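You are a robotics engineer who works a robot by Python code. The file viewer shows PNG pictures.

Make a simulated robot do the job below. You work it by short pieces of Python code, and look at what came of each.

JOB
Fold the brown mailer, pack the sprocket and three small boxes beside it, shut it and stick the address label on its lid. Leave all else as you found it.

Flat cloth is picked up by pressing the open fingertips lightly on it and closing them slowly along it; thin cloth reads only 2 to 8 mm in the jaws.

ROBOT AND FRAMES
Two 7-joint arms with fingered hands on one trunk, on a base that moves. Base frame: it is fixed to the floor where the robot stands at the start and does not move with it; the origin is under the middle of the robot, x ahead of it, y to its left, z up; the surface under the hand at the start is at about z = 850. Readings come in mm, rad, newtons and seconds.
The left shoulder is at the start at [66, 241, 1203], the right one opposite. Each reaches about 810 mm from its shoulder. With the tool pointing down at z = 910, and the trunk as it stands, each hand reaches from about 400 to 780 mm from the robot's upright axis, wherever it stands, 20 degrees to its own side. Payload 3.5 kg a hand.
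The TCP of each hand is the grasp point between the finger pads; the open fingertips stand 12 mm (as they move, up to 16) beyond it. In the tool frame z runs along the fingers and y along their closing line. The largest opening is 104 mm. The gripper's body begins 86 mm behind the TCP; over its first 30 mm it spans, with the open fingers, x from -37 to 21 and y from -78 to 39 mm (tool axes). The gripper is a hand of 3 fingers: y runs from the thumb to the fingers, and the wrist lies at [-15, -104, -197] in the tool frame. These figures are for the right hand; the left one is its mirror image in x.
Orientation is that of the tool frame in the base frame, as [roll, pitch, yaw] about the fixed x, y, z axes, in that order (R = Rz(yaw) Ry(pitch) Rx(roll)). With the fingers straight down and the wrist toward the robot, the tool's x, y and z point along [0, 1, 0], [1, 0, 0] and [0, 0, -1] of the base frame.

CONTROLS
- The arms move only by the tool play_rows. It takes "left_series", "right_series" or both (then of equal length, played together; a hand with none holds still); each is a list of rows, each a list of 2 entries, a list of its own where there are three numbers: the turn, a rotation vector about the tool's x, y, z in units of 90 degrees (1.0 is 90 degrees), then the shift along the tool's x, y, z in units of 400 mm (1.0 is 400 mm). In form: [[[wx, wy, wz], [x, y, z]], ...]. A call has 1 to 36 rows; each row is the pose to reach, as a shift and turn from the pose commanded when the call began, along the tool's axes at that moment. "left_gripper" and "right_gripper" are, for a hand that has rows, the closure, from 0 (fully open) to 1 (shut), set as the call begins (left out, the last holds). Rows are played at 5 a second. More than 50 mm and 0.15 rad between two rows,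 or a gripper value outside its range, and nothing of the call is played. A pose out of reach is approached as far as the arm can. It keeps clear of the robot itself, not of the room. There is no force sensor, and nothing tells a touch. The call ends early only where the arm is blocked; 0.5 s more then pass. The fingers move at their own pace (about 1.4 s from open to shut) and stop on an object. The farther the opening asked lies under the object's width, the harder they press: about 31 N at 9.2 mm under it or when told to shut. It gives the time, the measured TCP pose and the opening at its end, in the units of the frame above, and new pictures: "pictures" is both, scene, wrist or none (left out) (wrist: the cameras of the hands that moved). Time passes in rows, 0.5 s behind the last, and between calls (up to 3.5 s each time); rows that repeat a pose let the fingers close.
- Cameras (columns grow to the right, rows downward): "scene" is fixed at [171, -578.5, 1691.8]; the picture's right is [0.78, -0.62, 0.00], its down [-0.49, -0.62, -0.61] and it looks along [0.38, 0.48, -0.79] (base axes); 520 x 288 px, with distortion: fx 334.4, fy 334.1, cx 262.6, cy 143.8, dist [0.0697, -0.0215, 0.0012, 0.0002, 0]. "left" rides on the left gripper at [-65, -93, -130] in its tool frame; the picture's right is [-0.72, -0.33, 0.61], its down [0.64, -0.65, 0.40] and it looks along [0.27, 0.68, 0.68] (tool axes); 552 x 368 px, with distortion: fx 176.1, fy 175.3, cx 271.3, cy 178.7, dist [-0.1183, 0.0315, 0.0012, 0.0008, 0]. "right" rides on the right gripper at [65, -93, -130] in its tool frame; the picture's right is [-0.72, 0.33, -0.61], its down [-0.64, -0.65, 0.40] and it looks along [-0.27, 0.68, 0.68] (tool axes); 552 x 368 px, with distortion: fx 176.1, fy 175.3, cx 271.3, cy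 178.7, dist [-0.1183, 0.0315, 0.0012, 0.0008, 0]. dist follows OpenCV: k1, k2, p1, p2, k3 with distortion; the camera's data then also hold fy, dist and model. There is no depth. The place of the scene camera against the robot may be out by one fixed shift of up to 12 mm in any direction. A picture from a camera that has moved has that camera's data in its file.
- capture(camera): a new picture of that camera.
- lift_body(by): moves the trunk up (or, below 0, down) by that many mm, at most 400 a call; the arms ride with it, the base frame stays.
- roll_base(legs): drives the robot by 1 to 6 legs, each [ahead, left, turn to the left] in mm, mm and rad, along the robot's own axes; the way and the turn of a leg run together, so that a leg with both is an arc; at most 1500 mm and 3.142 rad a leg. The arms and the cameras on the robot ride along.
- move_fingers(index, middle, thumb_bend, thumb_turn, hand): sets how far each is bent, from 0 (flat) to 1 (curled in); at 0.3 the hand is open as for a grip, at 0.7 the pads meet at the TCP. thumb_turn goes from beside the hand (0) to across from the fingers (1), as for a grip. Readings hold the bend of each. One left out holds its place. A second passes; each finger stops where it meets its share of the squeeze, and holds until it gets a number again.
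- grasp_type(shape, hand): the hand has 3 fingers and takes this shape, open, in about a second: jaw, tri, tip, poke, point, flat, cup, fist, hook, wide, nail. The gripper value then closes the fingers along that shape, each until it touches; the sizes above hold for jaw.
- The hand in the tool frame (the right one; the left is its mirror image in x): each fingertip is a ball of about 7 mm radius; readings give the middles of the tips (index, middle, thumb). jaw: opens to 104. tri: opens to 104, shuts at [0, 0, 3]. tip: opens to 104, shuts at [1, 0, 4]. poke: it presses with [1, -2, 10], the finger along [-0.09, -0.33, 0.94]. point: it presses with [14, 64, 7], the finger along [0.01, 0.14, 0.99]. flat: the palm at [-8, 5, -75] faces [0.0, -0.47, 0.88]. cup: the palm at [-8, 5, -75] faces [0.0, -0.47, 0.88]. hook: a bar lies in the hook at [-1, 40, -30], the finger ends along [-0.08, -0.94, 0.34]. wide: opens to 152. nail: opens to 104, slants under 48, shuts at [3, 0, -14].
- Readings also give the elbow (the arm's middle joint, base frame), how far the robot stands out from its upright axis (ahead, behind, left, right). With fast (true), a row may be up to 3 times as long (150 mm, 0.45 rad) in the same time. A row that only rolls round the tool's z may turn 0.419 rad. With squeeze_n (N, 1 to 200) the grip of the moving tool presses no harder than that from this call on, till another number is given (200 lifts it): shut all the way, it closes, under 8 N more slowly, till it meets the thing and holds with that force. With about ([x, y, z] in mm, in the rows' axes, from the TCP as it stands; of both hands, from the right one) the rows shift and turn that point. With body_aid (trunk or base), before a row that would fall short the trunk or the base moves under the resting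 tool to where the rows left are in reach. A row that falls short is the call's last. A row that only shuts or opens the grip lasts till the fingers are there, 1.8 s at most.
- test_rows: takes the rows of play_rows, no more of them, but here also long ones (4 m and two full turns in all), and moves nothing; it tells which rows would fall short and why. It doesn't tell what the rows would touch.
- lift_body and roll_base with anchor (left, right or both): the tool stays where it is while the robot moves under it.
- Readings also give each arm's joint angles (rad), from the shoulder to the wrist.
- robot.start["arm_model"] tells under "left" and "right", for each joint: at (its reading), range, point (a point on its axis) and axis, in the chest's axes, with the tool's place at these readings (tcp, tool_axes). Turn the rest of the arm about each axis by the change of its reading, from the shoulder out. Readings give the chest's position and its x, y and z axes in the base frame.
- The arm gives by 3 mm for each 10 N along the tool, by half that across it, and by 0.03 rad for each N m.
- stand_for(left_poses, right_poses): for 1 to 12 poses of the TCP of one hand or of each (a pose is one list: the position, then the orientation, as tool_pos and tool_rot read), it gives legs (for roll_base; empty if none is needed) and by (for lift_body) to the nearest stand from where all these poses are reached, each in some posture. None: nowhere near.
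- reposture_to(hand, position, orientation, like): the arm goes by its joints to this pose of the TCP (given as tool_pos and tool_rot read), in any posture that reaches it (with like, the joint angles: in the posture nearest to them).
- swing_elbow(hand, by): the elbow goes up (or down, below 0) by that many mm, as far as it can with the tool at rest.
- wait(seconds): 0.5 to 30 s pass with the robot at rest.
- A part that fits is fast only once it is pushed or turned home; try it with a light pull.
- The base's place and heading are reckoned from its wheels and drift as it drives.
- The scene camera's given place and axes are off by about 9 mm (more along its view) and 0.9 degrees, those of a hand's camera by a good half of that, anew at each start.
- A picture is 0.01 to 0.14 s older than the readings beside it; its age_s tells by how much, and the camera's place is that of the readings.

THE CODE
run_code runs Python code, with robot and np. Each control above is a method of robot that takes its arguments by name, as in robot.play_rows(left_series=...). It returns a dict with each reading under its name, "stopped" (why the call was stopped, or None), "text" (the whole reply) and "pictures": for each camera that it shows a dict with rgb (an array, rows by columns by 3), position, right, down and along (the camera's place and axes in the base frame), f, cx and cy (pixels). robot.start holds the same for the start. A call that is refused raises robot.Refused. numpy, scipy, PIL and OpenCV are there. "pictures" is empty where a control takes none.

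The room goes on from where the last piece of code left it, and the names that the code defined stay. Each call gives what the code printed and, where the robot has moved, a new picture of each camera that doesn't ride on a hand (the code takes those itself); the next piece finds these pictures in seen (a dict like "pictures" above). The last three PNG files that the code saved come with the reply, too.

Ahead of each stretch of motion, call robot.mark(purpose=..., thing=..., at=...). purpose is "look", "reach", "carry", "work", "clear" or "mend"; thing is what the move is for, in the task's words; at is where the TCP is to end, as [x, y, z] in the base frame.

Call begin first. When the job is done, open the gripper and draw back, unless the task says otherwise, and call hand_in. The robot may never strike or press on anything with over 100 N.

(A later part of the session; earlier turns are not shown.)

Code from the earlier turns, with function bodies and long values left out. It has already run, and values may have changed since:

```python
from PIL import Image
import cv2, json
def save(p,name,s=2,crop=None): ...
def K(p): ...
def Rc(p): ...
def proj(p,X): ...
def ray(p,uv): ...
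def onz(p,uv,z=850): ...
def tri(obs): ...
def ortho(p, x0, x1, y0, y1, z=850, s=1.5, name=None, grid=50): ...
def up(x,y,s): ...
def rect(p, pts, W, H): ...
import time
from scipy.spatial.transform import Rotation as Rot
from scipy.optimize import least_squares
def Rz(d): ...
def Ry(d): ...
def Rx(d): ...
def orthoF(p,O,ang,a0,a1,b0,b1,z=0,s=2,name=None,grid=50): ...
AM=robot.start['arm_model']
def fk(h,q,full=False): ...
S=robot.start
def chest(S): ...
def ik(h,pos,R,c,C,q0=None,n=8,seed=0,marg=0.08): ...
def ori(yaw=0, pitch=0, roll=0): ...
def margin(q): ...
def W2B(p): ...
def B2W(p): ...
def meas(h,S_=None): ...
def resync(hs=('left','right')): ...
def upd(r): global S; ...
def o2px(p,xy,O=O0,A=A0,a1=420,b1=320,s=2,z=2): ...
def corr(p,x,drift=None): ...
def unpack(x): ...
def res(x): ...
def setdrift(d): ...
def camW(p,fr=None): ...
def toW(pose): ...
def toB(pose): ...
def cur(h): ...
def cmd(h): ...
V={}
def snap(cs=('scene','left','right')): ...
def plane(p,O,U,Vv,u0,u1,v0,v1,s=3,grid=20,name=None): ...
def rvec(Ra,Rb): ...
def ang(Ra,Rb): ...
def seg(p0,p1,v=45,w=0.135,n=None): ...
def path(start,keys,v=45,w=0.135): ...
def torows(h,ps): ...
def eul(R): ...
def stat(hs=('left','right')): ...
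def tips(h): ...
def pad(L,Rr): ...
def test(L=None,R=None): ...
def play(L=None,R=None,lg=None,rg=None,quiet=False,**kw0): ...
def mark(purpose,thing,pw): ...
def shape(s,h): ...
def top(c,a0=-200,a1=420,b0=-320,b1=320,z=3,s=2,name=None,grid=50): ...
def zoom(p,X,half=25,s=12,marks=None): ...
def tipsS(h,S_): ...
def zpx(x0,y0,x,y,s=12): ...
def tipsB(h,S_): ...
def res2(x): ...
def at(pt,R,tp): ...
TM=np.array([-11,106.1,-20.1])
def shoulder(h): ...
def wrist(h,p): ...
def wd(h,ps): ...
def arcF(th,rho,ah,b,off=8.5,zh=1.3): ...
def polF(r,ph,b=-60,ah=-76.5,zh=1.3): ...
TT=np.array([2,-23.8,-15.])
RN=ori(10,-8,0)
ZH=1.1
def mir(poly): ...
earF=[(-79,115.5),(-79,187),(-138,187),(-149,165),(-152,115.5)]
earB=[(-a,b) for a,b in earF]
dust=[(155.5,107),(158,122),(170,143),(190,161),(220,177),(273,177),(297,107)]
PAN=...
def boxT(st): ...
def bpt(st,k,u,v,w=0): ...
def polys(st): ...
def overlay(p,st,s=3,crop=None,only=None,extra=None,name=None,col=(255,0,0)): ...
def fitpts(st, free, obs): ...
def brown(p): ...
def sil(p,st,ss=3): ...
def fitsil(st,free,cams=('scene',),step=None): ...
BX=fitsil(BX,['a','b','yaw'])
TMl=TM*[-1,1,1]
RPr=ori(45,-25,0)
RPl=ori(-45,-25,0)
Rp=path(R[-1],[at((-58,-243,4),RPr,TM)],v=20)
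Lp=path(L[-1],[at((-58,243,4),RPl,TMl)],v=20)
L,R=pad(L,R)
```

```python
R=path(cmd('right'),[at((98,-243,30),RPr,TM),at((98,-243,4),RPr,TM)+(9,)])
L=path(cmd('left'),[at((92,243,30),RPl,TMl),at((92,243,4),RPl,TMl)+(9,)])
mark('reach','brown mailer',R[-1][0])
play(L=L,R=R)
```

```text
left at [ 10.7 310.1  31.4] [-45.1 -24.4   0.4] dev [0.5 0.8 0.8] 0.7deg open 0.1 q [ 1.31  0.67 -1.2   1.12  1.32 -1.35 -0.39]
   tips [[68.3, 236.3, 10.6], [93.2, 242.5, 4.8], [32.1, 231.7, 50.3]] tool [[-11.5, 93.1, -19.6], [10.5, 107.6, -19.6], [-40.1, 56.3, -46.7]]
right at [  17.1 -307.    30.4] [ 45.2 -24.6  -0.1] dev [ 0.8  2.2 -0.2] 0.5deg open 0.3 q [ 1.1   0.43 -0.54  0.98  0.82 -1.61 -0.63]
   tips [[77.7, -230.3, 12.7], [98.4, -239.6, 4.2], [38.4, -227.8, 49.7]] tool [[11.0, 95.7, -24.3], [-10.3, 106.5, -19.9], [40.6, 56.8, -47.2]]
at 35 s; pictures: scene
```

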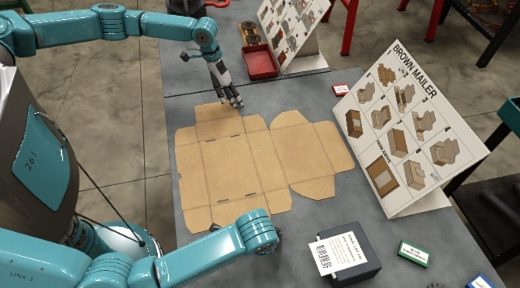

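```python
R=path(cmd('right'),[at((92,-244,2.5),RPr,TM)+(8,),at((45,-244,2.5),RPr,TM)+(12,)])
L=path(cmd('left'),[at((87,243,2.5),RPl,TMl)+(8,),at((44,243,2.5),RPl,TMl)+(12,)])
mark('carry','brown mailer',at((-58,-243,3),RPr,TM)[0])
play(L=L,R=R); snap()
BX['a']=-30; BX=fitsil(BX,['a','b','yaw'])
overlay(V['scene'],BX,4,(130,70,390,280),name='a.png');
```

```text
left at [-35.7 309.4  30.4] [-45.  -24.2   0.3] dev [2.1 0.1 1.3] 0.9deg open 0.1 q [ 1.24  0.83 -1.18  1.42  1.31 -1.34 -0.24]
   tips [[22.0, 235.6, 10.1], [46.1, 243.3, 5.1], [-14.3, 231.1, 49.7]] tool [[-11.5, 93.1, -19.6], [11.0, 105.8, -19.6], [-40.1, 56.3, -46.7]]
right at [ -35.5 -307.1   30.9] [ 45.1 -24.3  -0.1] dev [1.3 3.1 1.8] 0.7deg open 0.3 q [ 0.91  0.56 -0.48  1.36  0.87 -1.7  -0.48]
   tips [[25.4, -230.5, 13.7], [47.1, -239.9, 5.8], [-14.0, -228.0, 50.5]] tool [[11.0, 95.7, -24.3], [-11.0, 106.9, -20.6], [40.6, 56.8, -47.2]]
{'a': -31.0, 'b': 4.6, 'yaw': -0.2}
at 36 s; pictures: scene, a.png
```

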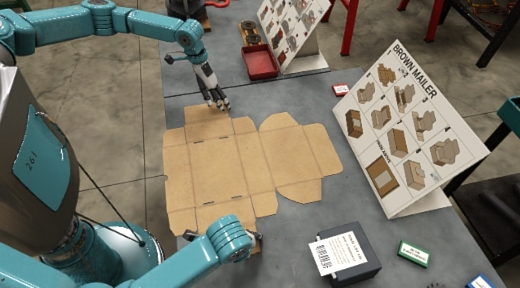

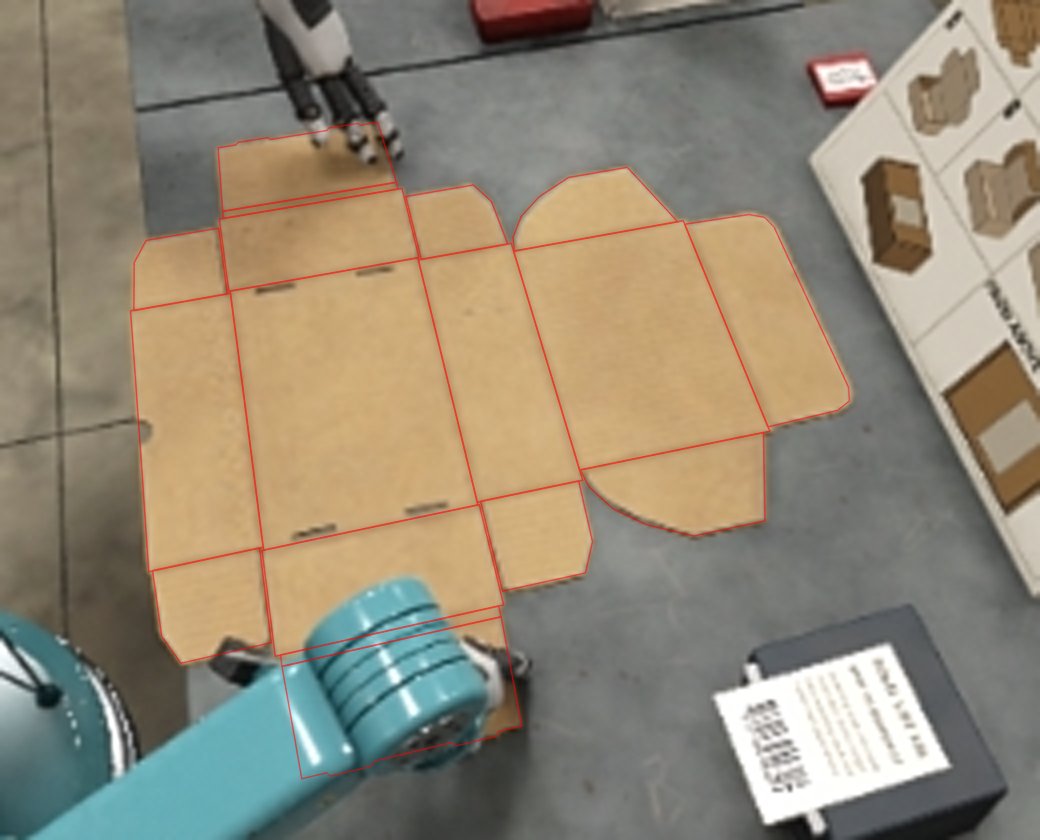

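```python
R=path(cmd('right'),[at((-59,-244,2.5),ori(55,-25,0),TM)+(16,)])
L=path(cmd('left'),[at((-59,243,2.5),ori(-55,-25,0),TMl)+(16,)])
play(L=L,R=R); snap()
BX['a']=-134; BX=fitsil(BX,['a','b','yaw'])
overlay(V['scene'],BX,4,(100,70,360,288),name='a.png'); overlay(V['right'],BX,2,name='b.png');
```

```text
left at [-125.4  323.3   30.9] [-54.9 -24.2   0.6] dev [2.7 0.9 1.8] 1.0deg open 0.1 q [ 1.15  1.1  -1.2   1.85  1.35 -1.29 -0.24]
   tips [[-80.7, 240.0, 11.9], [-55.7, 243.9, 5.1], [-117.8, 242.5, 50.0]] tool [[-11.5, 93.3, -21.3], [11.1, 106.4, -19.4], [-40.1, 56.3, -46.7]]
right at [-126.6 -321.2   32.5] [ 54.9 -24.3  -0.3] dev [1.4 2.2 3.4] 0.8deg open 0.3 q [ 0.63  0.76 -0.36  1.8   1.02 -1.75 -0.48]
   tips [[-79.7, -235.4, 15.3], [-57.4, -244.0, 5.8], [-119.0, -239.6, 52.0]] tool [[11.0, 95.7, -24.3], [-12.1, 104.9, -17.9], [40.6, 56.8, -47.2]]
{'a': -133.6, 'b': 4.6, 'yaw': -0.2}
at 38 s; pictures: scene, a.png, b.png
```

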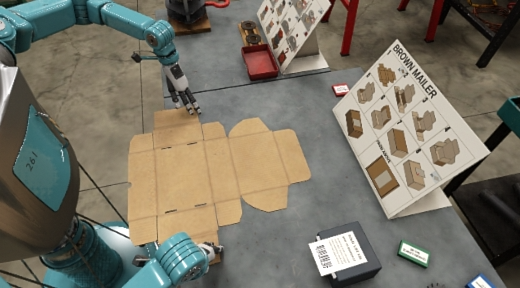

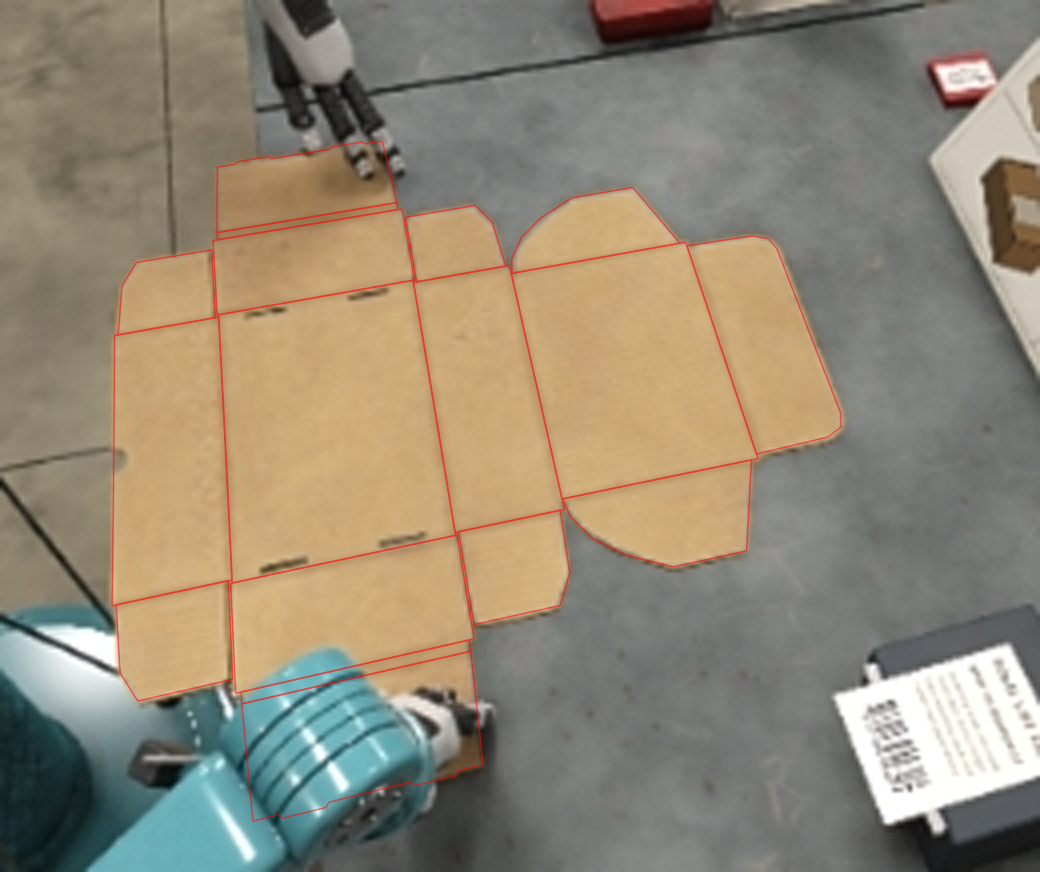

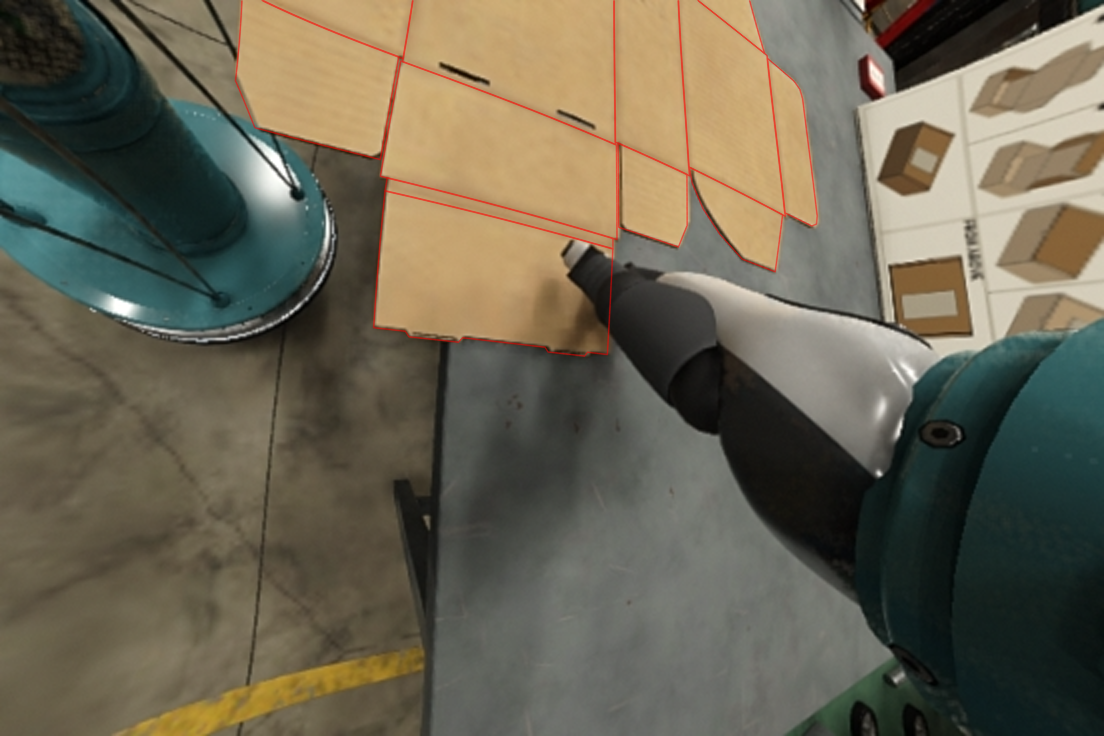

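```python
RLv=ori(-60,0,0); RW=ori(70,5,0)
L=path(cmd('left'),[at((-60,235,40),ori(-56,-20,0),TMl)+(30,),at((-199,5,30),RLv,TMl),at((-200,5,10),RLv,TMl)+(10,),at((-200.5,5,-2),RLv,TMl)+(3,)])
R=path(cmd('right'),[at((-45,-244,35),ori(57,-20,0),TM)+(30,),at((40,-240,28),RW,TM)+(30,)])
print(wd('left',L),wd('right',R)); test(L=L,R=R)
```

```text
[381, 350, 322, 296, 275, 259, 249, 253, 256, 260, 262, 263, 265, 266, 268] [413, 441, 472, 506, 543]
15 rows: every row is in reach
left fingertips at the last pose, as now bent (base frame): [[243.0, 32.0, 847.0], [266.0, 22.0, 845.0], [210.0, 66.0, 872.0]]
right fingertips at the last pose, as now bent (base frame): [[366.0, -290.0, 880.0], [389.0, -299.0, 875.0], [317.0, -300.0, 900.0]]
at 38 s; pictures: scene
```

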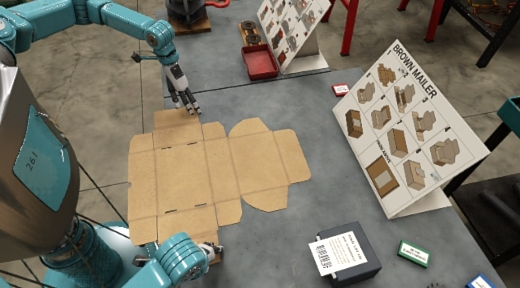

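```python
mark('work','brown mailer',L[-1][0])
play(L=L,R=R); snap()
overlay(V['scene'],BX,4,(100,70,360,288),name='a.png'); save(V['right'],'b.png',2); save(V['left'],'c.png',2)
```

```text
left at [-261.8   93.1  -22.8] [-60.3   0.4   0.2] dev [ 1.3  1.7 -0.7] 0.5deg open 0.1 q [ 0.73  0.89 -1.33  2.38  0.52 -1.01  0.43]
   tips [[-225.0, 7.0, -1.3], [-199.0, 4.5, -0.4], [-269.0, 24.5, 24.1]] tool [[-10.6, 93.2, -20.9], [10.7, 108.2, -21.6], [-40.1, 56.3, -46.7]]
right at [  -4.1 -332.    -4.8] [70.1  5.   0.3] dev [ 1.8  1.9 -3.5] 0.3deg open 0.3 q [ 0.9   0.57 -0.28  0.91  1.32 -1.51 -1.38]
   tips [[17.5, -240.7, 27.8], [41.3, -240.0, 21.0], [-24.1, -268.9, 47.4]] tool [[11.0, 95.7, -24.3], [-11.2, 103.8, -16.8], [40.6, 56.8, -47.2]]
at 42 s; pictures: scene, a.png, b.png, c.png
```

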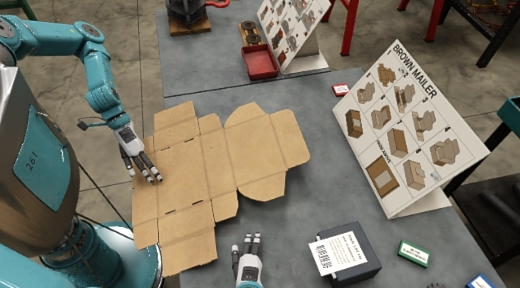

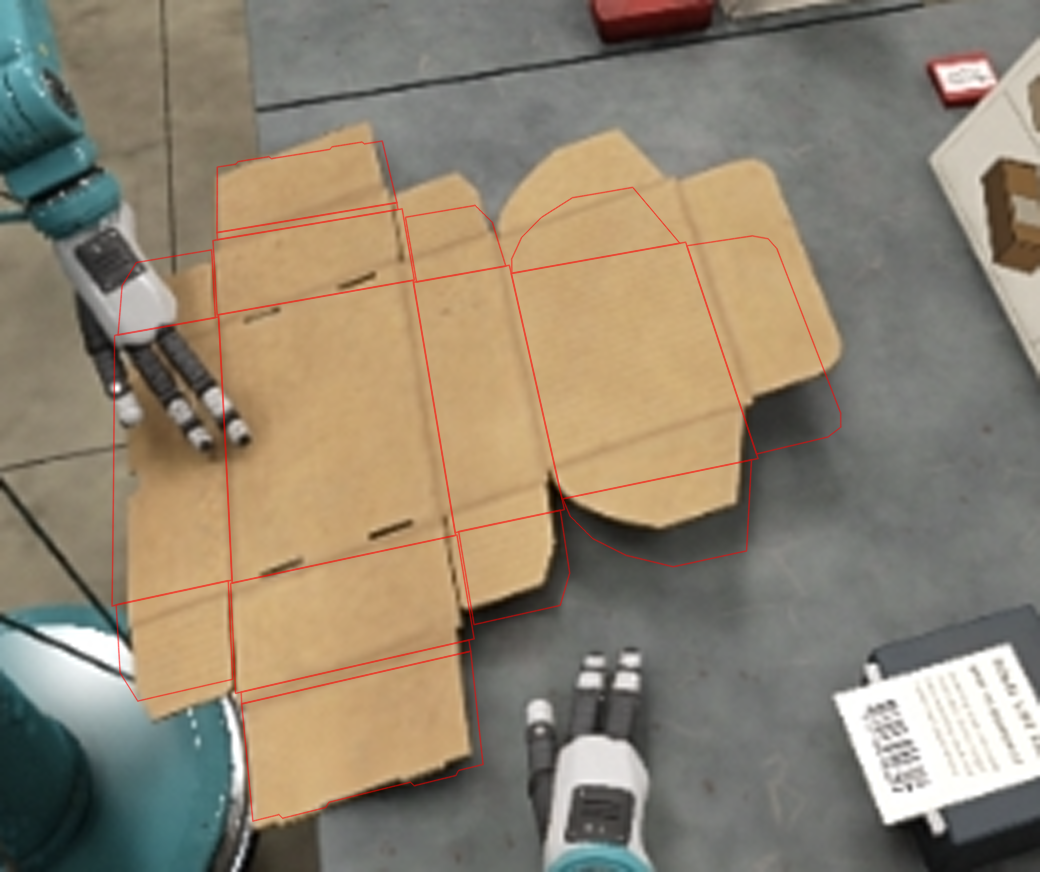

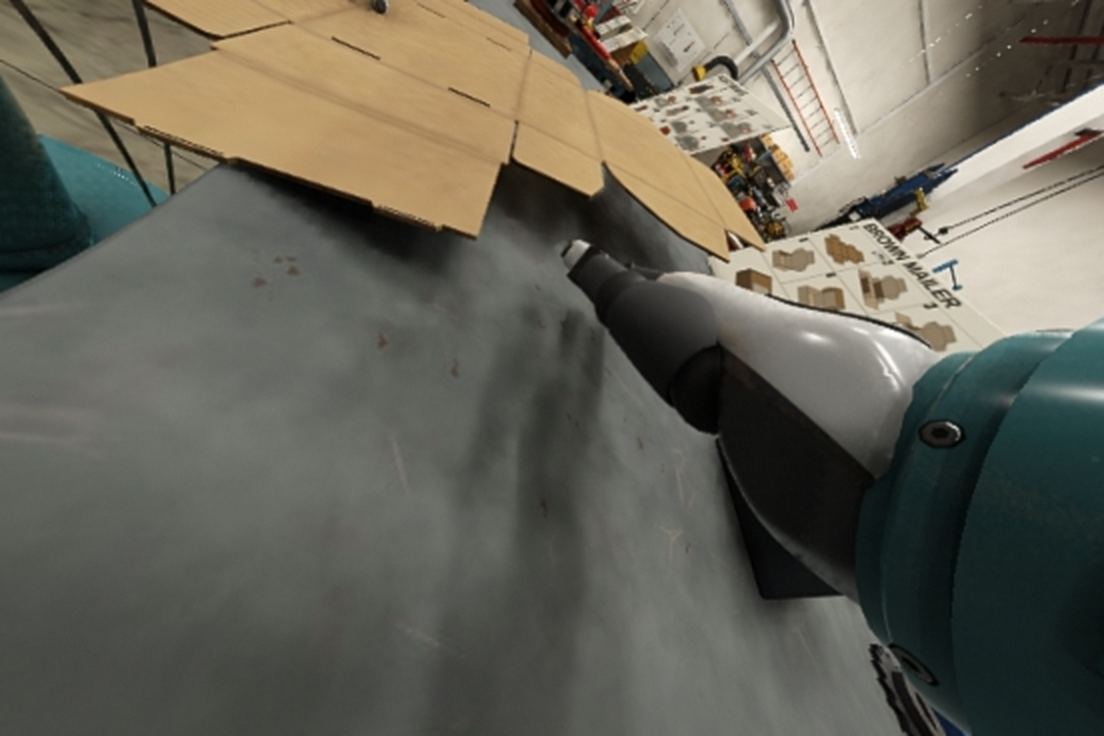

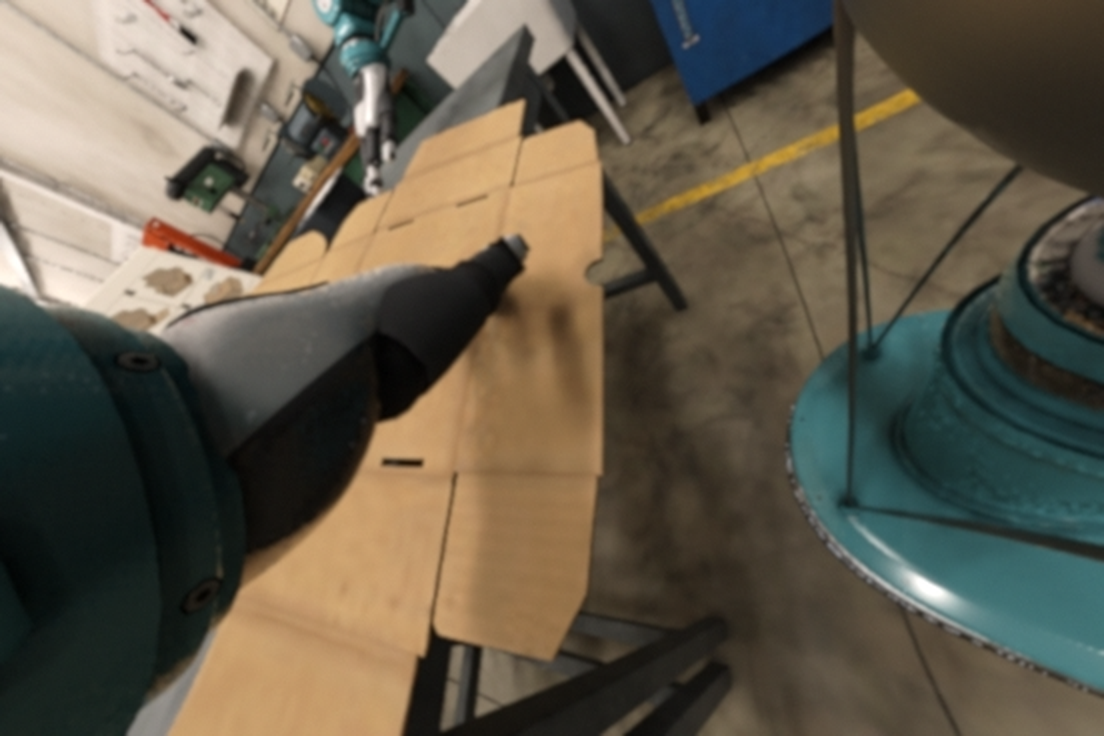

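```python
st=dict(BX); st.update(tilt=14,z=8,B=-3,L=-2)
st=fitsil(st,['a','b','yaw','tilt','z','B','L'],cams=('scene','right'))
for k,u,v in [('B',76.5,-115),('B',155,-115),('L',220,-107),('L',302,-107),('T',374,-90),('Ir',70,-280),('Dr',240,-177),('EBr',138,-187)]: print(k,u,v,np.round(bpt(st,k,u,v)))
overlay(V['scene'],st,4,(100,70,360,288),name='a.png'); overlay(V['right'],st,2,name='b.png');
```

```text
{'a': -136.5, 'b': -2.9, 'yaw': -0.2, 'tilt': 15.9, 'z': 12.1, 'B': -5.3, 'L': 7.8}
B 76.5 -115 [ -63. -118.   34.]
B 155 -115 [  14. -118.   49.]
L 220 -107 [  76. -111.   69.]
L 302 -107 [ 153. -111.   95.]
T 374 -90 [222. -94. 118.]
Ir 70 -280 [ -70. -283.   32.]
Dr 240 -177 [  94. -181.   75.]
EBr 138 -187 [  -3. -190.   45.]
at 42 s; pictures: a.png, b.png
```

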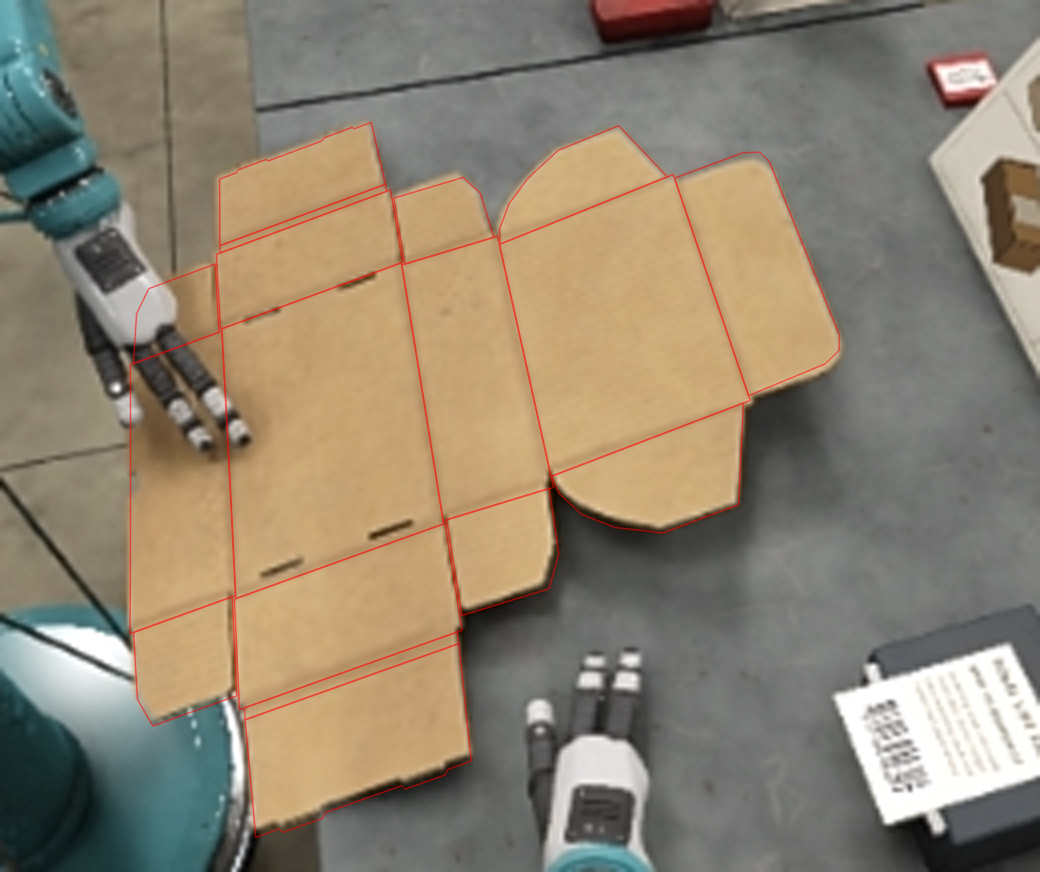

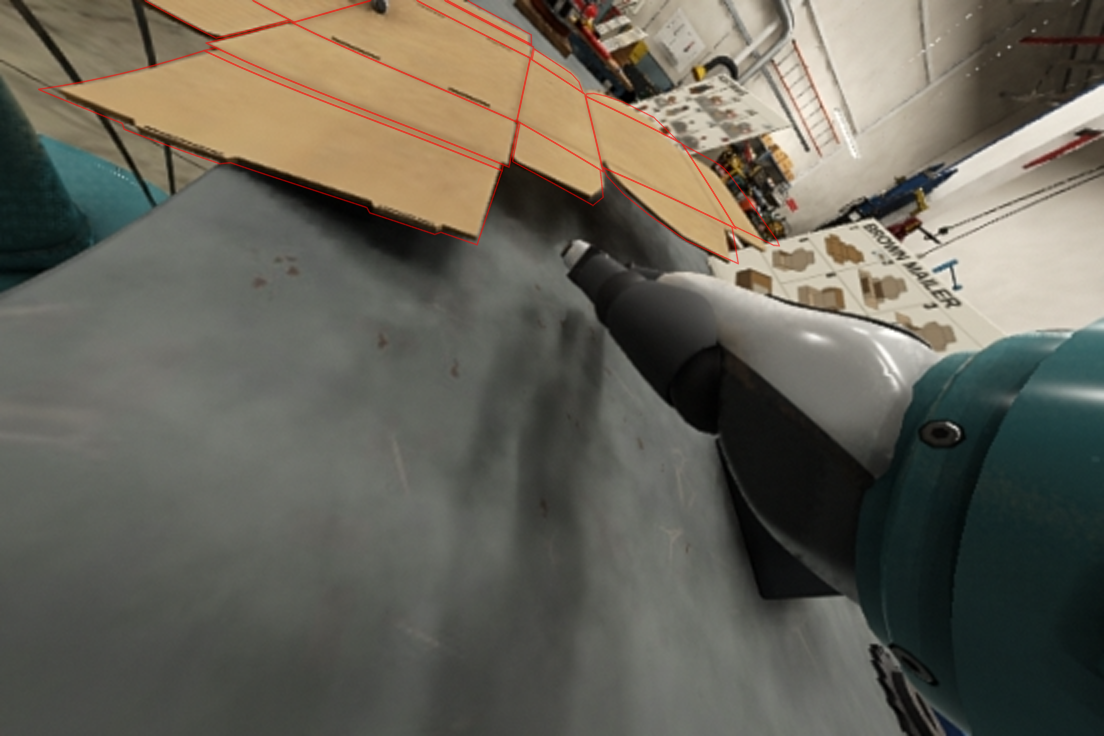

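```python
from scipy.optimize import brentq
def chain(base,tip,Ls,ratio,dors):
    base=np.array(base,float); tip=np.array(tip,float); d=np.linalg.norm(tip-base); e1=(tip-base)/d
    e2=np.array(dors,float); e2-=e1*(e2@e1); e2/=np.linalg.norm(e2)
    def pts(k):
        a=np.cumsum([0,-k*ratio[0],-k*ratio[1]]); return np.vstack([[0,0],np.cumsum(np.c_[np.cos(a),np.sin(a)]*np.array(Ls)[:,None],0)])
    k=0 if d>=sum(Ls)-0.01 else (brentq(lambda k:np.linalg.norm(pts(k)[-1])-d,0,1.9) if np.linalg.norm(pts(1.9)[-1])<d else 1.9)
    Q=pts(k); t=-np.arctan2(Q[-1,1],Q[-1,0]); Q=Q@np.array([[np.cos(t),np.sin(t)],[-np.sin(t),np.cos(t)]])*d/np.linalg.norm(Q[-1])
    return base+Q[:,:1]*e1+Q[:,1:]*e2
def hmodel(h,tp=None):
    tp=np.array(S[h+'_fingertips'] if tp is None else tp,float); m=np.array([1 if h=='right' else -1,1,1]); tp=tp*m; out=[]
    def add(n,J,rs):
        for i in range(len(J)-1):
            for t in np.linspace(0,1,5)[:-1]: out.append((n,J[i]+(J[i+1]-J[i])*t,rs[i]+(rs[i+1]-rs[i])*t))
        out.append((n+'Tip',J[-1],rs[-1]))
    add('idx',chain((13,25,-68),tp[0],(43,23,17),(1,.75),(0,.8,-.6) if tp[0][2]<-15 and tp[0][1]>60 else (0,1,.3)),(9.5,8.5,7.5,7))
    add('mid',chain((-11,32,-67),tp[1],(46,24,17),(1,.75),(0,.8,-.6) if tp[1][2]<-15 and tp[1][1]>60 else (0,1,.3)),(9.5,8.5,7.5,7))
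    add('thb',chain((8,-25,-88),tp[2],(45,30,21),(.3,1),(tp[2][0]/30,-1,0)),(15,12,9,7.5))
    for x in (-15,-2,10):
        for t in np.linspace(0,1,6): out.append(('palm',np.array([x,24-68*t,-80-36*t]),13+2*t))
    out+=[('flange',np.array([-15,-58,-135.]),33),('link',np.array([-15,-80,-165.]),40),('wrist',np.array([-15,-104,-197.]),48),('cam',np.array([67,-98,-135.]),19),('cam',np.array([40,-80,-135.]),8)]
    return [o[0] for o in out],np.array([o[1] for o in out])*m,np.array([o[2] for o in out])
def hpts(hm,pose): return hm[1]@pose[1].T+pose[0]
def pdist(X,k,T):
    R,t=T[k]; L_=(X-t)@R; Q=np.array(PAN[k][3],float); A=Q; B=np.roll(Q,-1,0); p=L_[:,None,:2]
    tt=np.clip(((p-A)*(B-A)).sum(2)/((B-A)**2).sum(1),0,1); d2=np.linalg.norm(p-(A+tt[...,None]*(B-A)),axis=2).min(1)
    cr=((A[:,1]>p[...,1])!=(B[:,1]>p[...,1]))&(p[...,0]<(B[:,0]-A[:,0])*(p[...,1]-A[:,1])/(B[:,1]-A[:,1]+1e-9)+A[:,0]); ins=cr.sum(1)%2==1
    return np.where(ins,np.abs(L_[:,2]),np.hypot(d2,L_[:,2]))-1.1
EDGE=-166.5
def clear(hm,pose,st,lim=6,other=None):
    X=hpts(hm,pose); T=boxT(st); res={}
    def put(d,k):
        for i in np.where(d<lim)[0]:
            key=hm[0][i]+'-'+k; res[key]=min(res.get(key,99),round(float(d[i])))
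    for k in PAN: put(pdist(X,k,T)-hm[2],k)
    put(np.where(X[:,0]>EDGE,X[:,2],np.hypot(EDGE-X[:,0],np.maximum(X[:,2],0)))-hm[2],'table')
    if other is not None:
        Y=hpts(*other); D=np.linalg.norm(X[:,None]-Y[None],axis=2)-hm[2][:,None]-other[0][2][None]; put(D.min(1)-10,'otherhand+10')
    return res
FLATr=[[11,94,-22],[-11,106,-20],[40,56,-47]]; FLATl=(np.array(FLATr)*[-1,1,1]).tolist()
hR=hmodel('right',FLATr); hL=hmodel('left',FLATl)
stT=dict(BX); stT.update(tilt=16.3,a=-134.9,z=9.3,b=2)
def backpose(th,rho=160,off=9,b=-88,psi=72,pit=25,ah=-57.1,zh=1.1):
    Rt=Ry(-th); return at(np.array([ah,0,zh])+Rt@np.array([rho,b,-off]),Rt@ori(psi,pit,0),TM)
pIn=backpose(16.3,off=22,ah=-61.5,zh=31.8); pIn2=backpose(16.3,off=12,ah=-61.5,zh=31.8)
print(pIn2[0]+pIn2[1]@TM,wd('right',[pIn,pIn2]))
for p in path(cmd('right'),[(pIn[0]+[0,-105,0],pIn[1]),pIn,pIn2]): print(wd('right',[p]),clear(hR,p,stT))
RHl=ori(-45,12,0); pH=at((-133.6+40,-20,8),RHl,TMl)
for th in [28,45,60,75,90,105,120,130]:
    s=dict(BX); s['B']=th; p=backpose(th); print(th,wd('right',[p]),clear(hR,p,s,other=(hL,pH)),clear(hL,pH,s))
test(R=path(cmd('right'),[(pIn[0]+[0,-105,0],pIn[1]),pIn,pIn2]+[backpose(t) for t in range(28,126,8)]))
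```

```text
[ 95.43684722 -88.          65.18900992] [573, 566]
[554] {}
[567] {}
[583] {}
[602] {}
[590] {}
[580] {'mid-Dr': 6}
[573] {'idx-Dr': 4, 'mid-Dr': 0, 'palm-Dr': -2, 'cam-Ir': 2}
[566] {'idx-L': 4, 'mid-L': 1, 'midTip-L': 4, 'idx-Dr': -6, 'mid-Dr': -10, 'thb-Dr': -1, 'thbTip-Dr': 0, 'palm-Dr': 0, 'cam-Ir': 2}
28 [561] {'idx-L': 2, 'idxTip-L': 4, 'mid-L': -1, 'midTip-L': 1, 'idx-Dr': -7, 'mid-Dr': -10, 'thb-Dr': -4, 'thbTip-Dr': -3, 'palm-Dr': 4, 'cam-Ir': 3, 'cam-table': -4} {'idx-base': 0, 'idxTip-base': -2, 'mid-base': 0, 'midTip-base': -1, 'idx-table': 2, 'idxTip-table': 0, 'mid-table': 2, 'midTip-table': 1}
45 [532] {'idx-L': 2, 'idxTip-L': 5, 'mid-L': -1, 'midTip-L': 1, 'idx-Dr': -7, 'mid-Dr': -10, 'thb-Dr': -4, 'thbTip-Dr': -2, 'palm-Dr': 4, 'cam-Ir': 1, 'cam-table': -2} {'idx-base': 0, 'idxTip-base': -2, 'mid-base': 0, 'midTip-base': -1, 'idx-table': 2, 'idxTip-table': 0, 'mid-table': 2, 'midTip-table': 1}
60 [509] {'idx-L': 2, 'idxTip-L': 5, 'mid-L': -1, 'midTip-L': 1, 'idx-Dr': -7, 'mid-Dr': -10, 'thb-Dr': -4, 'thbTip-Dr': -2, 'palm-Dr': 4, 'cam-Ir': 0, 'cam-table': -2} {'idx-base': 0, 'idxTip-base': -2, 'mid-base': 0, 'midTip-base': -1, 'idx-table': 2, 'idxTip-table': 0, 'mid-table': 2, 'midTip-table': 1}
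75 [491] {'idx-L': 2, 'idxTip-L': 5, 'mid-L': -1, 'midTip-L': 1, 'idx-Dr': -7, 'mid-Dr': -10, 'thb-Dr': -4, 'thbTip-Dr': -2, 'palm-Dr': 4, 'cam-Ir': -2, 'cam-table': -2} {'idx-base': 0, 'idxTip-base': -2, 'mid-base': 0, 'midTip-base': -1, 'idx-table': 2, 'idxTip-table': 0, 'mid-table': 2, 'midTip-table': 1}
90 [479] {'idx-L': 2, 'idxTip-L': 5, 'mid-L': -1, 'midTip-L': 1, 'idx-Dr': -7, 'mid-Dr': -10, 'thb-Dr': -4, 'thbTip-Dr': -2, 'palm-Dr': 4, 'cam-Ir': -3, 'cam-table': -4} {'idx-base': 0, 'idxTip-base': -2, 'mid-base': 0, 'midTip-base': -1, 'idx-table': 2, 'idxTip-table': 0, 'mid-table': 2, 'midTip-table': 1}
105 [475] {'idx-L': 2, 'idxTip-L': 5, 'mid-L': -1, 'midTip-L': 1, 'idx-Dr': -7, 'mid-Dr': -10, 'thb-Dr': -4, 'thbTip-Dr': -2, 'palm-Dr': 4, 'cam-Ir': -5, 'cam-table': -7} {'idx-base': 0, 'idxTip-base': -2, 'mid-base': 0, 'midTip-base': -1, 'idx-table': 2, 'idxTip-table': 0, 'mid-table': 2, 'midTip-table': 1}
120 [480] {'idx-L': 2, 'idxTip-L': 5, 'mid-L': -1, 'midTip-L': 1, 'idx-Dr': -7, 'mid-Dr': -10, 'thb-Dr': -4, 'thbTip-Dr': -2, 'palm-Dr': 4, 'cam-Ir': -8, 'wrist-table': -7, 'cam-table': -11} {'idx-base': 0, 'idxTip-base': -2, 'mid-base': 0, 'midTip-base': -1, 'idx-table': 2, 'idxTip-table': 0, 'mid-table': 2, 'midTip-table': 1}
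130 [487] {'idx-L': 2, 'idxTip-L': 5, 'mid-L': -1, 'midTip-L': 1, 'idx-Dr': -7, 'mid-Dr': -10, 'thb-Dr': -4, 'thbTip-Dr': -2, 'palm-Dr': 4, 'cam-Ir': -9, 'link-table': 4, 'wrist-table': -24, 'cam-table': -13} {'idx-base': 0, 'idxTip-base': -2, 'mid-base': 0, 'midTip-base': -1, 'idx-table': 2, 'idxTip-table': 0, 'mid-table': 2, 'midTip-table': 1}
34 rows: right hand would fall short: row 3, 4, 5, 28, 29, 30, 31, 32, 33, 34 (row 3: the arm is stretched; short by 5.0 mm and 0.017 rad; another posture of the arm reaches the last pose; with body_aid the robot looks for a place from which the rows are in reach)
right fingertips at the last pose, as now bent (base frame): [[297.0, -96.0, 969.0], [288.0, -89.0, 991.0], [301.0, -135.0, 932.0]]
at 42 s; pictures: scene
```

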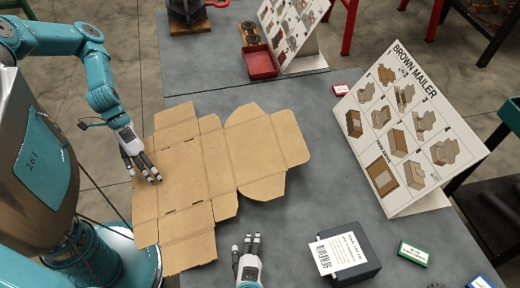

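```python
def pinfo(X,k,T):
    R,t=T[k]; L_=(X-t)@R; Q=np.array(PAN[k][3],float); A=Q; B=np.roll(Q,-1,0); p=L_[:,None,:2]
    tt=np.clip(((p-A)*(B-A)).sum(2)/((B-A)**2).sum(1),0,1); d2=np.linalg.norm(p-(A+tt[...,None]*(B-A)),axis=2).min(1)
    cr=((A[:,1]>p[...,1])!=(B[:,1]>p[...,1]))&(p[...,0]<(B[:,0]-A[:,0])*(p[...,1]-A[:,1])/(B[:,1]-A[:,1]+1e-9)+A[:,0]); ins=cr.sum(1)%2==1
    return L_,np.where(ins,-d2,d2)
def sdist(X,k,T,side):
    # side=-1: hand belongs on the outer face, +1: on the inner face, 0: either
    L_,d2=pinfo(X,k,T); w=L_[:,2]*side if side else np.abs(L_[:,2])
    return np.where(d2<0,np.maximum(w,d2),np.where(w>0,np.hypot(d2,w),np.hypot(d2,np.minimum(w+(25 if side else 0),0))))-1.1
def tdist(X): return np.where(X[:,0]>EDGE,X[:,2],np.hypot(EDGE-X[:,0],np.maximum(X[:,2],0)))
def fkW(h,q):
    c,C=chest(S); p,R,pts,_=fk(h,q,True); return toW((C@p+c,C@R)),B2W(pts@C.T+c)
QR=np.array(AM['right']['range'])
def ikW(h,pose,q0=None,n=1):
    c,C=chest(S); pb,Rb=toB(pose); return ik(h,pb,Rb,c,C,S[h+'_joint angles'] if q0 is None else q0,n=n,marg=0.01)[0]
def opt(h,hm,q0,st,task,sides={},mg={},dm=6,other=None,wq=6,wdr=(262,570),jm=0.15,qinit=None):
    T=boxT(st); q0=np.array(q0,float); Y=hpts(*other) if other else None
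    def f(q):
        pose,pts=fkW(h,q); X=hpts(hm,pose); fa=np.linspace(pts[3],pts[5],6)[:-1]; X=np.vstack([X,fa]); rr=np.r_[hm[2],[45]*5]
        r=[np.atleast_1d(task(pose,T))]
        for k in PAN: r.append(np.minimum(sdist(X,k,T,sides.get(k,0))-rr-mg.get(k,dm),0))
        r.append(np.minimum(tdist(X)-rr-mg.get('table',10),0))
        if other: r.append(np.minimum((np.linalg.norm(X[:,None]-Y[None],axis=2)-other[0][2][None]).min(1)-rr-15,0))
        d=np.linalg.norm(pts[5]-pts[1]); r.append([max(0,d-wdr[1]),max(0,wdr[0]-d)])
        r.append(100*np.minimum(np.minimum(q-QR[:,0],QR[:,1]-q)-jm,0)); r.append(wq*(q-q0))
        return np.concatenate(r)
    so=least_squares(f,q0 if qinit is None else qinit,max_nfev=40,diff_step=None,x_scale=0.1); return so.x,fkW(h,so.x)[0],float(np.sqrt(2*so.cost))
def loc(pose,tp,k,T):
    R,t=T[k]; return (pose[0]+pose[1]@np.array(tp,float)-t)@R
def taskLid(pose,T):
    u,v,w=loc(pose,TM,'L',T); return [2*(w+9.5),max(0,-92-v),0.3*max(0,v+80),0.15*(u-215),max(0,175-u)]
sd={'L':-1,'B':-1,'Dr':-1,'EBr':-1,'T':-1}; mg={'L':-0.5,'B':0,'Dr':0,'EBr':0}
q=ikW('right',pIn2)[1]; sols=[]
t0=time.time()
for th in [0,27,38,50,62,74,86,98,110,122]:
    s=dict(stT if th==0 else BX); s['B']=th; s['Dr']=18
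    q,p,c=opt('right',hR,q,s,taskLid,sd,mg,other=(hL,pH) if th else None); sols.append((th,q,p))
    print(th,round(c,1),np.round(q,2),eul(p[1]),np.round(loc(p,TM,'L',boxT(s))),np.round(p[0]+p[1]@TM),wd('right',[p]),clear(hR,p,s,lim=0))
print(time.time()-t0)
```

```text
0 0.9 [ 0.93  0.26 -0.17  0.66  1.52 -1.29 -1.92] [ 75.8  30.1 -17.5] [216. -92. -10.] [ 74. -91.  62.] [567] {'mid-L': -1, 'thb-EBr': 0, 'mid-Dr': -1}
27 1.6 [ 0.94  0.25 -0.17  0.62  1.52 -1.28 -1.98] [ 76.1  30.2 -19.2] [221. -92. -10.] [ 76. -88.  58.] [570] {'mid-L': -1, 'thbTip-EBr': 0, 'idx-Dr': 0, 'mid-Dr': -1}
38 1.1 [ 0.94  0.27 -0.15  0.66  1.55 -1.35 -2.12] [ 81.   31.8 -27.8] [216. -92. -10.] [ 59. -88.  80.] [567] {'idx-L': 0, 'mid-L': 0, 'idx-Dr': 0, 'mid-Dr': 0}
50 0.9 [ 0.95  0.28 -0.15  0.72  1.57 -1.41 -2.23] [ 87.6  30.9 -36.8] [215. -92. -10.] [ 39. -88. 101.] [563] {'idx-L': 0, 'idx-Dr': 0}
62 0.9 [ 0.96  0.29 -0.17  0.79  1.58 -1.48 -2.35] [ 96.6  28.2 -45.7] [215. -84. -10.] [ 16. -80. 119.] [557] {'idx-L': 0, 'idx-Dr': 0}
74 0.7 [ 0.97  0.29 -0.18  0.84  1.6  -1.56 -2.41] [105.6  25.4 -50.8] [215. -80. -10.] [-10. -76. 132.] [552] {'idx-L': 0, 'idxTip-L': -1, 'idx-Dr': 0}
86 0.8 [ 0.98  0.3  -0.21  0.91  1.61 -1.64 -2.49] [119.2  18.  -56. ] [215. -80. -10.] [-38. -76. 139.] [546] {'idxTip-L': -1}
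98 0.8 [ 0.99  0.3  -0.24  0.97  1.61 -1.72 -2.56] [134.9   8.8 -58.7] [215. -80. -10.] [-67. -76. 140.] [540] {'idxTip-L': -1}
110 0.7 [ 0.99  0.3  -0.29  1.03  1.61 -1.8  -2.62] [151.2  -0.8 -59.1] [215. -80. -10.] [-96. -75. 134.] [533] {'idxTip-L': -1}
122 0.7 [ 0.99  0.3  -0.34  1.09  1.6  -1.86 -2.67] [166.8  -9.7 -57.5] [215. -80. -10.] [-123.  -75.  123.] [525] {'idxTip-L': -1}
3.8431434631347656
at 42 s; pictures: none, as the robot has not moved
```

```python
ins=[]; q=np.array(S['right_joint angles'])
for vb in [-205,-165,-128,-95]:
    def tk(pose,T):
        u,v,w=loc(pose,TM,'L',T); return [0.1*(w+20),v-vb,0.2*(u-210)]
    q,p,c=opt('right',hR,q,stT,tk,sd,{'Dr':1,'table':8,'EBr':3},wdr=(262,572)); ins.append(p)
    print(vb,round(c,1),np.round(q,2),eul(p[1]),np.round(p[0]+p[1]@TM),wd('right',[p]),clear(hR,p,stT,lim=4))
Rin=path(cmd('right'),ins+[sols[0][2]],v=35)
Rarc=path(Rin[-1],[s[2] for s in sols[1:]],v=25)
test(R=Rin+Rarc)
```

```text
-205 0.6 [ 0.94  0.5  -0.27  0.91  1.31 -1.45 -1.37] [69.6  8.9 -3.1] [  71. -204.   51.] [546] {}
-165 0.4 [ 0.93  0.44 -0.29  0.92  1.31 -1.43 -1.36] [71.8 10.8 -2.8] [  72. -164.   50.] [545] {}
-128 1.9 [ 0.92  0.39 -0.32  0.94  1.28 -1.31 -1.56] [ 78.7  10.1 -15.4] [  77. -127.   40.] [543] {'thb-EBr': 3, 'thbTip-EBr': 3, 'mid-Dr': 1}
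-95 1.7 [ 0.86  0.31 -0.25  0.89  1.38 -1.24 -1.67] [ 75.3  20.1 -15.5] [ 76. -94.  39.] [549] {'thb-EBr': 3, 'mid-Dr': 1}
27 rows: every row is in reach
right fingertips at the last pose, as now bent (base frame): [[303.0, -101.0, 958.0], [309.0, -82.0, 972.0], [307.0, -154.0, 949.0]]
at 42 s; pictures: scene
```

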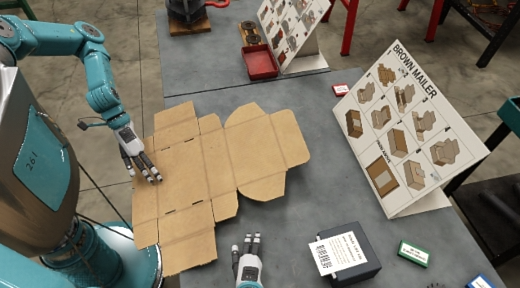

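```python
Rin=path(cmd('right'),[(ins[0][0]-[0,0,8],ins[0][1]),(ins[1][0]-[0,0,8],ins[1][1]),ins[2],ins[3]],v=35)
mark('reach','brown mailer back wall',Rin[-1][0])
play(R=Rin)
L=path(cmd('left'),[at((-196,5,22),RLv,TMl)+(12,),at((-150,-8,38),ori(-52,6,0),TMl)+(35,),at((-96,-18,42),RHl,TMl)+(35,)])
mark('reach','brown mailer',pH[0])
play(L=L); snap()
overlay(V['scene'],stT,4,(100,70,360,288),name='a.png'); save(V['right'],'b.png',2)
```

```text
right at [  53.8 -180.2  -21.1] [ 75.7  20.1 -15.4] dev [-2.5  4.3 -3.4] 0.4deg open 0.3 q [ 0.85  0.3  -0.24  0.89  1.37 -1.23 -1.67]
   tips [[49.3, -94.9, 29.7], [73.7, -90.6, 31.5], [8.6, -130.4, 29.7]] tool [[11.0, 95.7, -24.3], [-11.2, 103.8, -16.8], [40.6, 56.8, -47.2]]
left at [-173.8   46.1   -2.9] [-45.3  11.7  -0.2] dev [ 0.4  1.4 -3.2] 0.4deg open 0.1 q [ 0.7   0.71 -1.21  2.22  0.31 -0.98  0.66]
   tips [[-120.0, -23.1, 36.5], [-96.2, -17.3, 38.4], [-170.0, -14.4, 54.4]] tool [[-10.6, 93.2, -20.9], [10.4, 106.0, -20.2], [-40.1, 56.3, -46.7]]
at 46 s; pictures: scene, a.png, b.png
```

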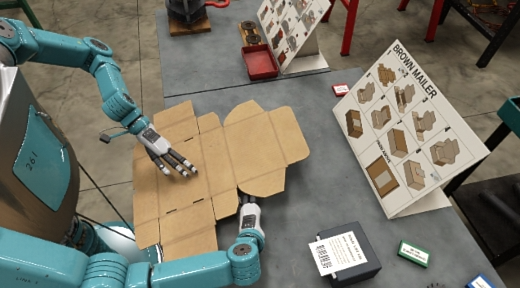

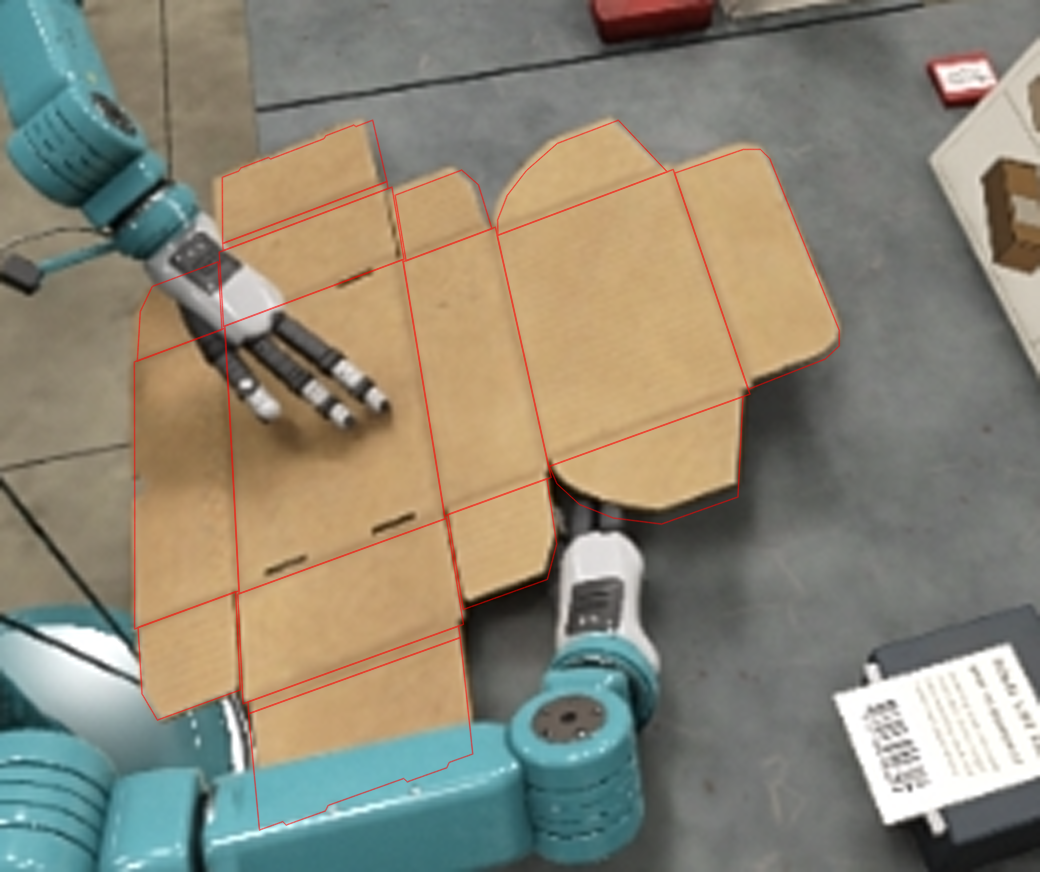

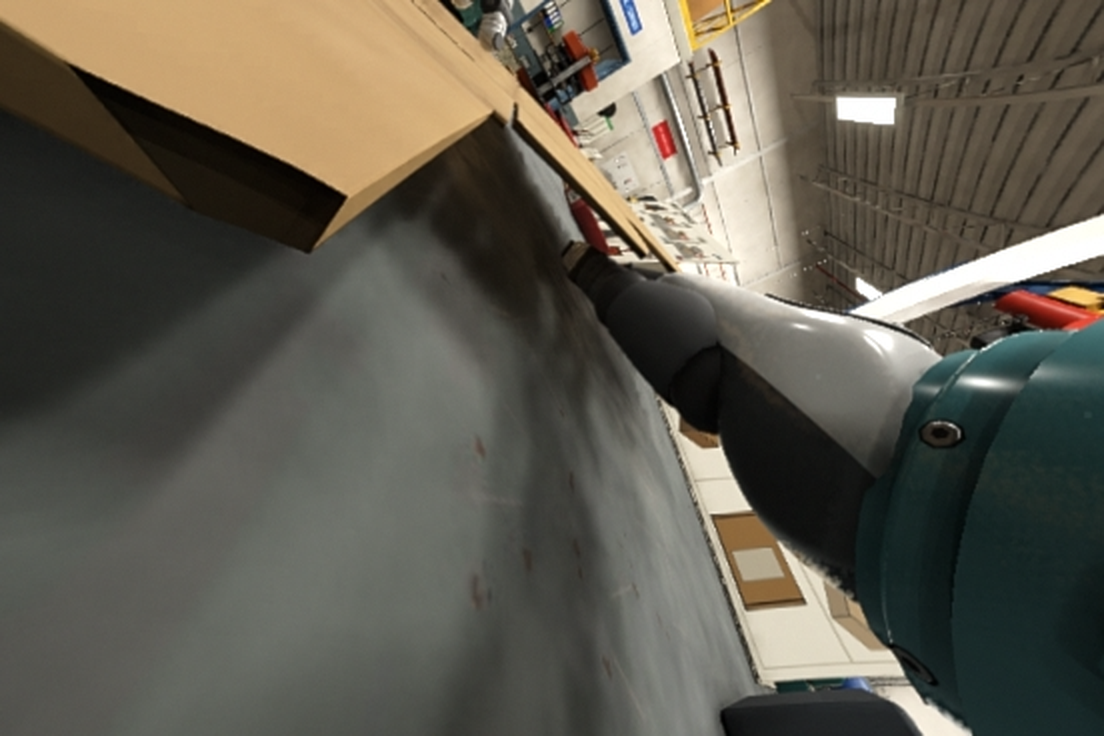

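```python
pH=at((-94,-20,0.5),RHl,TMl)
L=path(cmd('left'),[pH],v=9); R=path(cmd('right'),[sols[1][2]],v=9,w=0.05)
L,R=pad(L,R)
R2=path(R[-1],[s[2] for s in sols[2:5]],v=18,w=0.08)
mark('work','brown mailer back wall',R2[-1][0])
play(L=L,R=R+R2); snap()
st=dict(BX); st.update(B=62,Dr=18,L=0)
st=fitsil(st,['a','b','yaw','B','L','Dr'])
overlay(V['scene'],st,4,(100,50,360,288),name='a.png'); save(V['left'],'b.png',2)
```

```text
left at [-171.7   42.9  -38.5] [-45.7  14.3   0.5] dev [0.5 0.2 2.7] 2.4deg open 0.1 q [ 0.62  0.7  -1.22  2.12  0.19 -0.84  0.65]
   tips [[-119.8, -28.3, 8.7], [-96.5, -21.1, 8.5], [-170.7, -16.3, 20.3]] tool [[-12.2, 96.2, -24.3], [9.5, 106.9, -21.2], [-40.1, 56.3, -46.7]]
right at [  65.8 -154.9   63.1] [ 97.3  27.8 -45.7] dev [-0.5  3.9 -0.7] 0.5deg open 96.2 q [ 0.97  0.27 -0.16  0.77  1.56 -1.49 -2.36]
   tips [[2.3, -89.6, 101.4], [15.1, -76.4, 117.5], [-14.3, -136.7, 81.7]] tool [[10.8, 95.1, -24.4], [-10.7, 105.7, -19.9], [40.6, 56.8, -47.2]]
{'a': -136.4, 'b': 10.1, 'yaw': -0.2, 'B': 62.7, 'L': 2.8, 'Dr': 7.1}
at 49 s; pictures: scene, a.png, b.png
```

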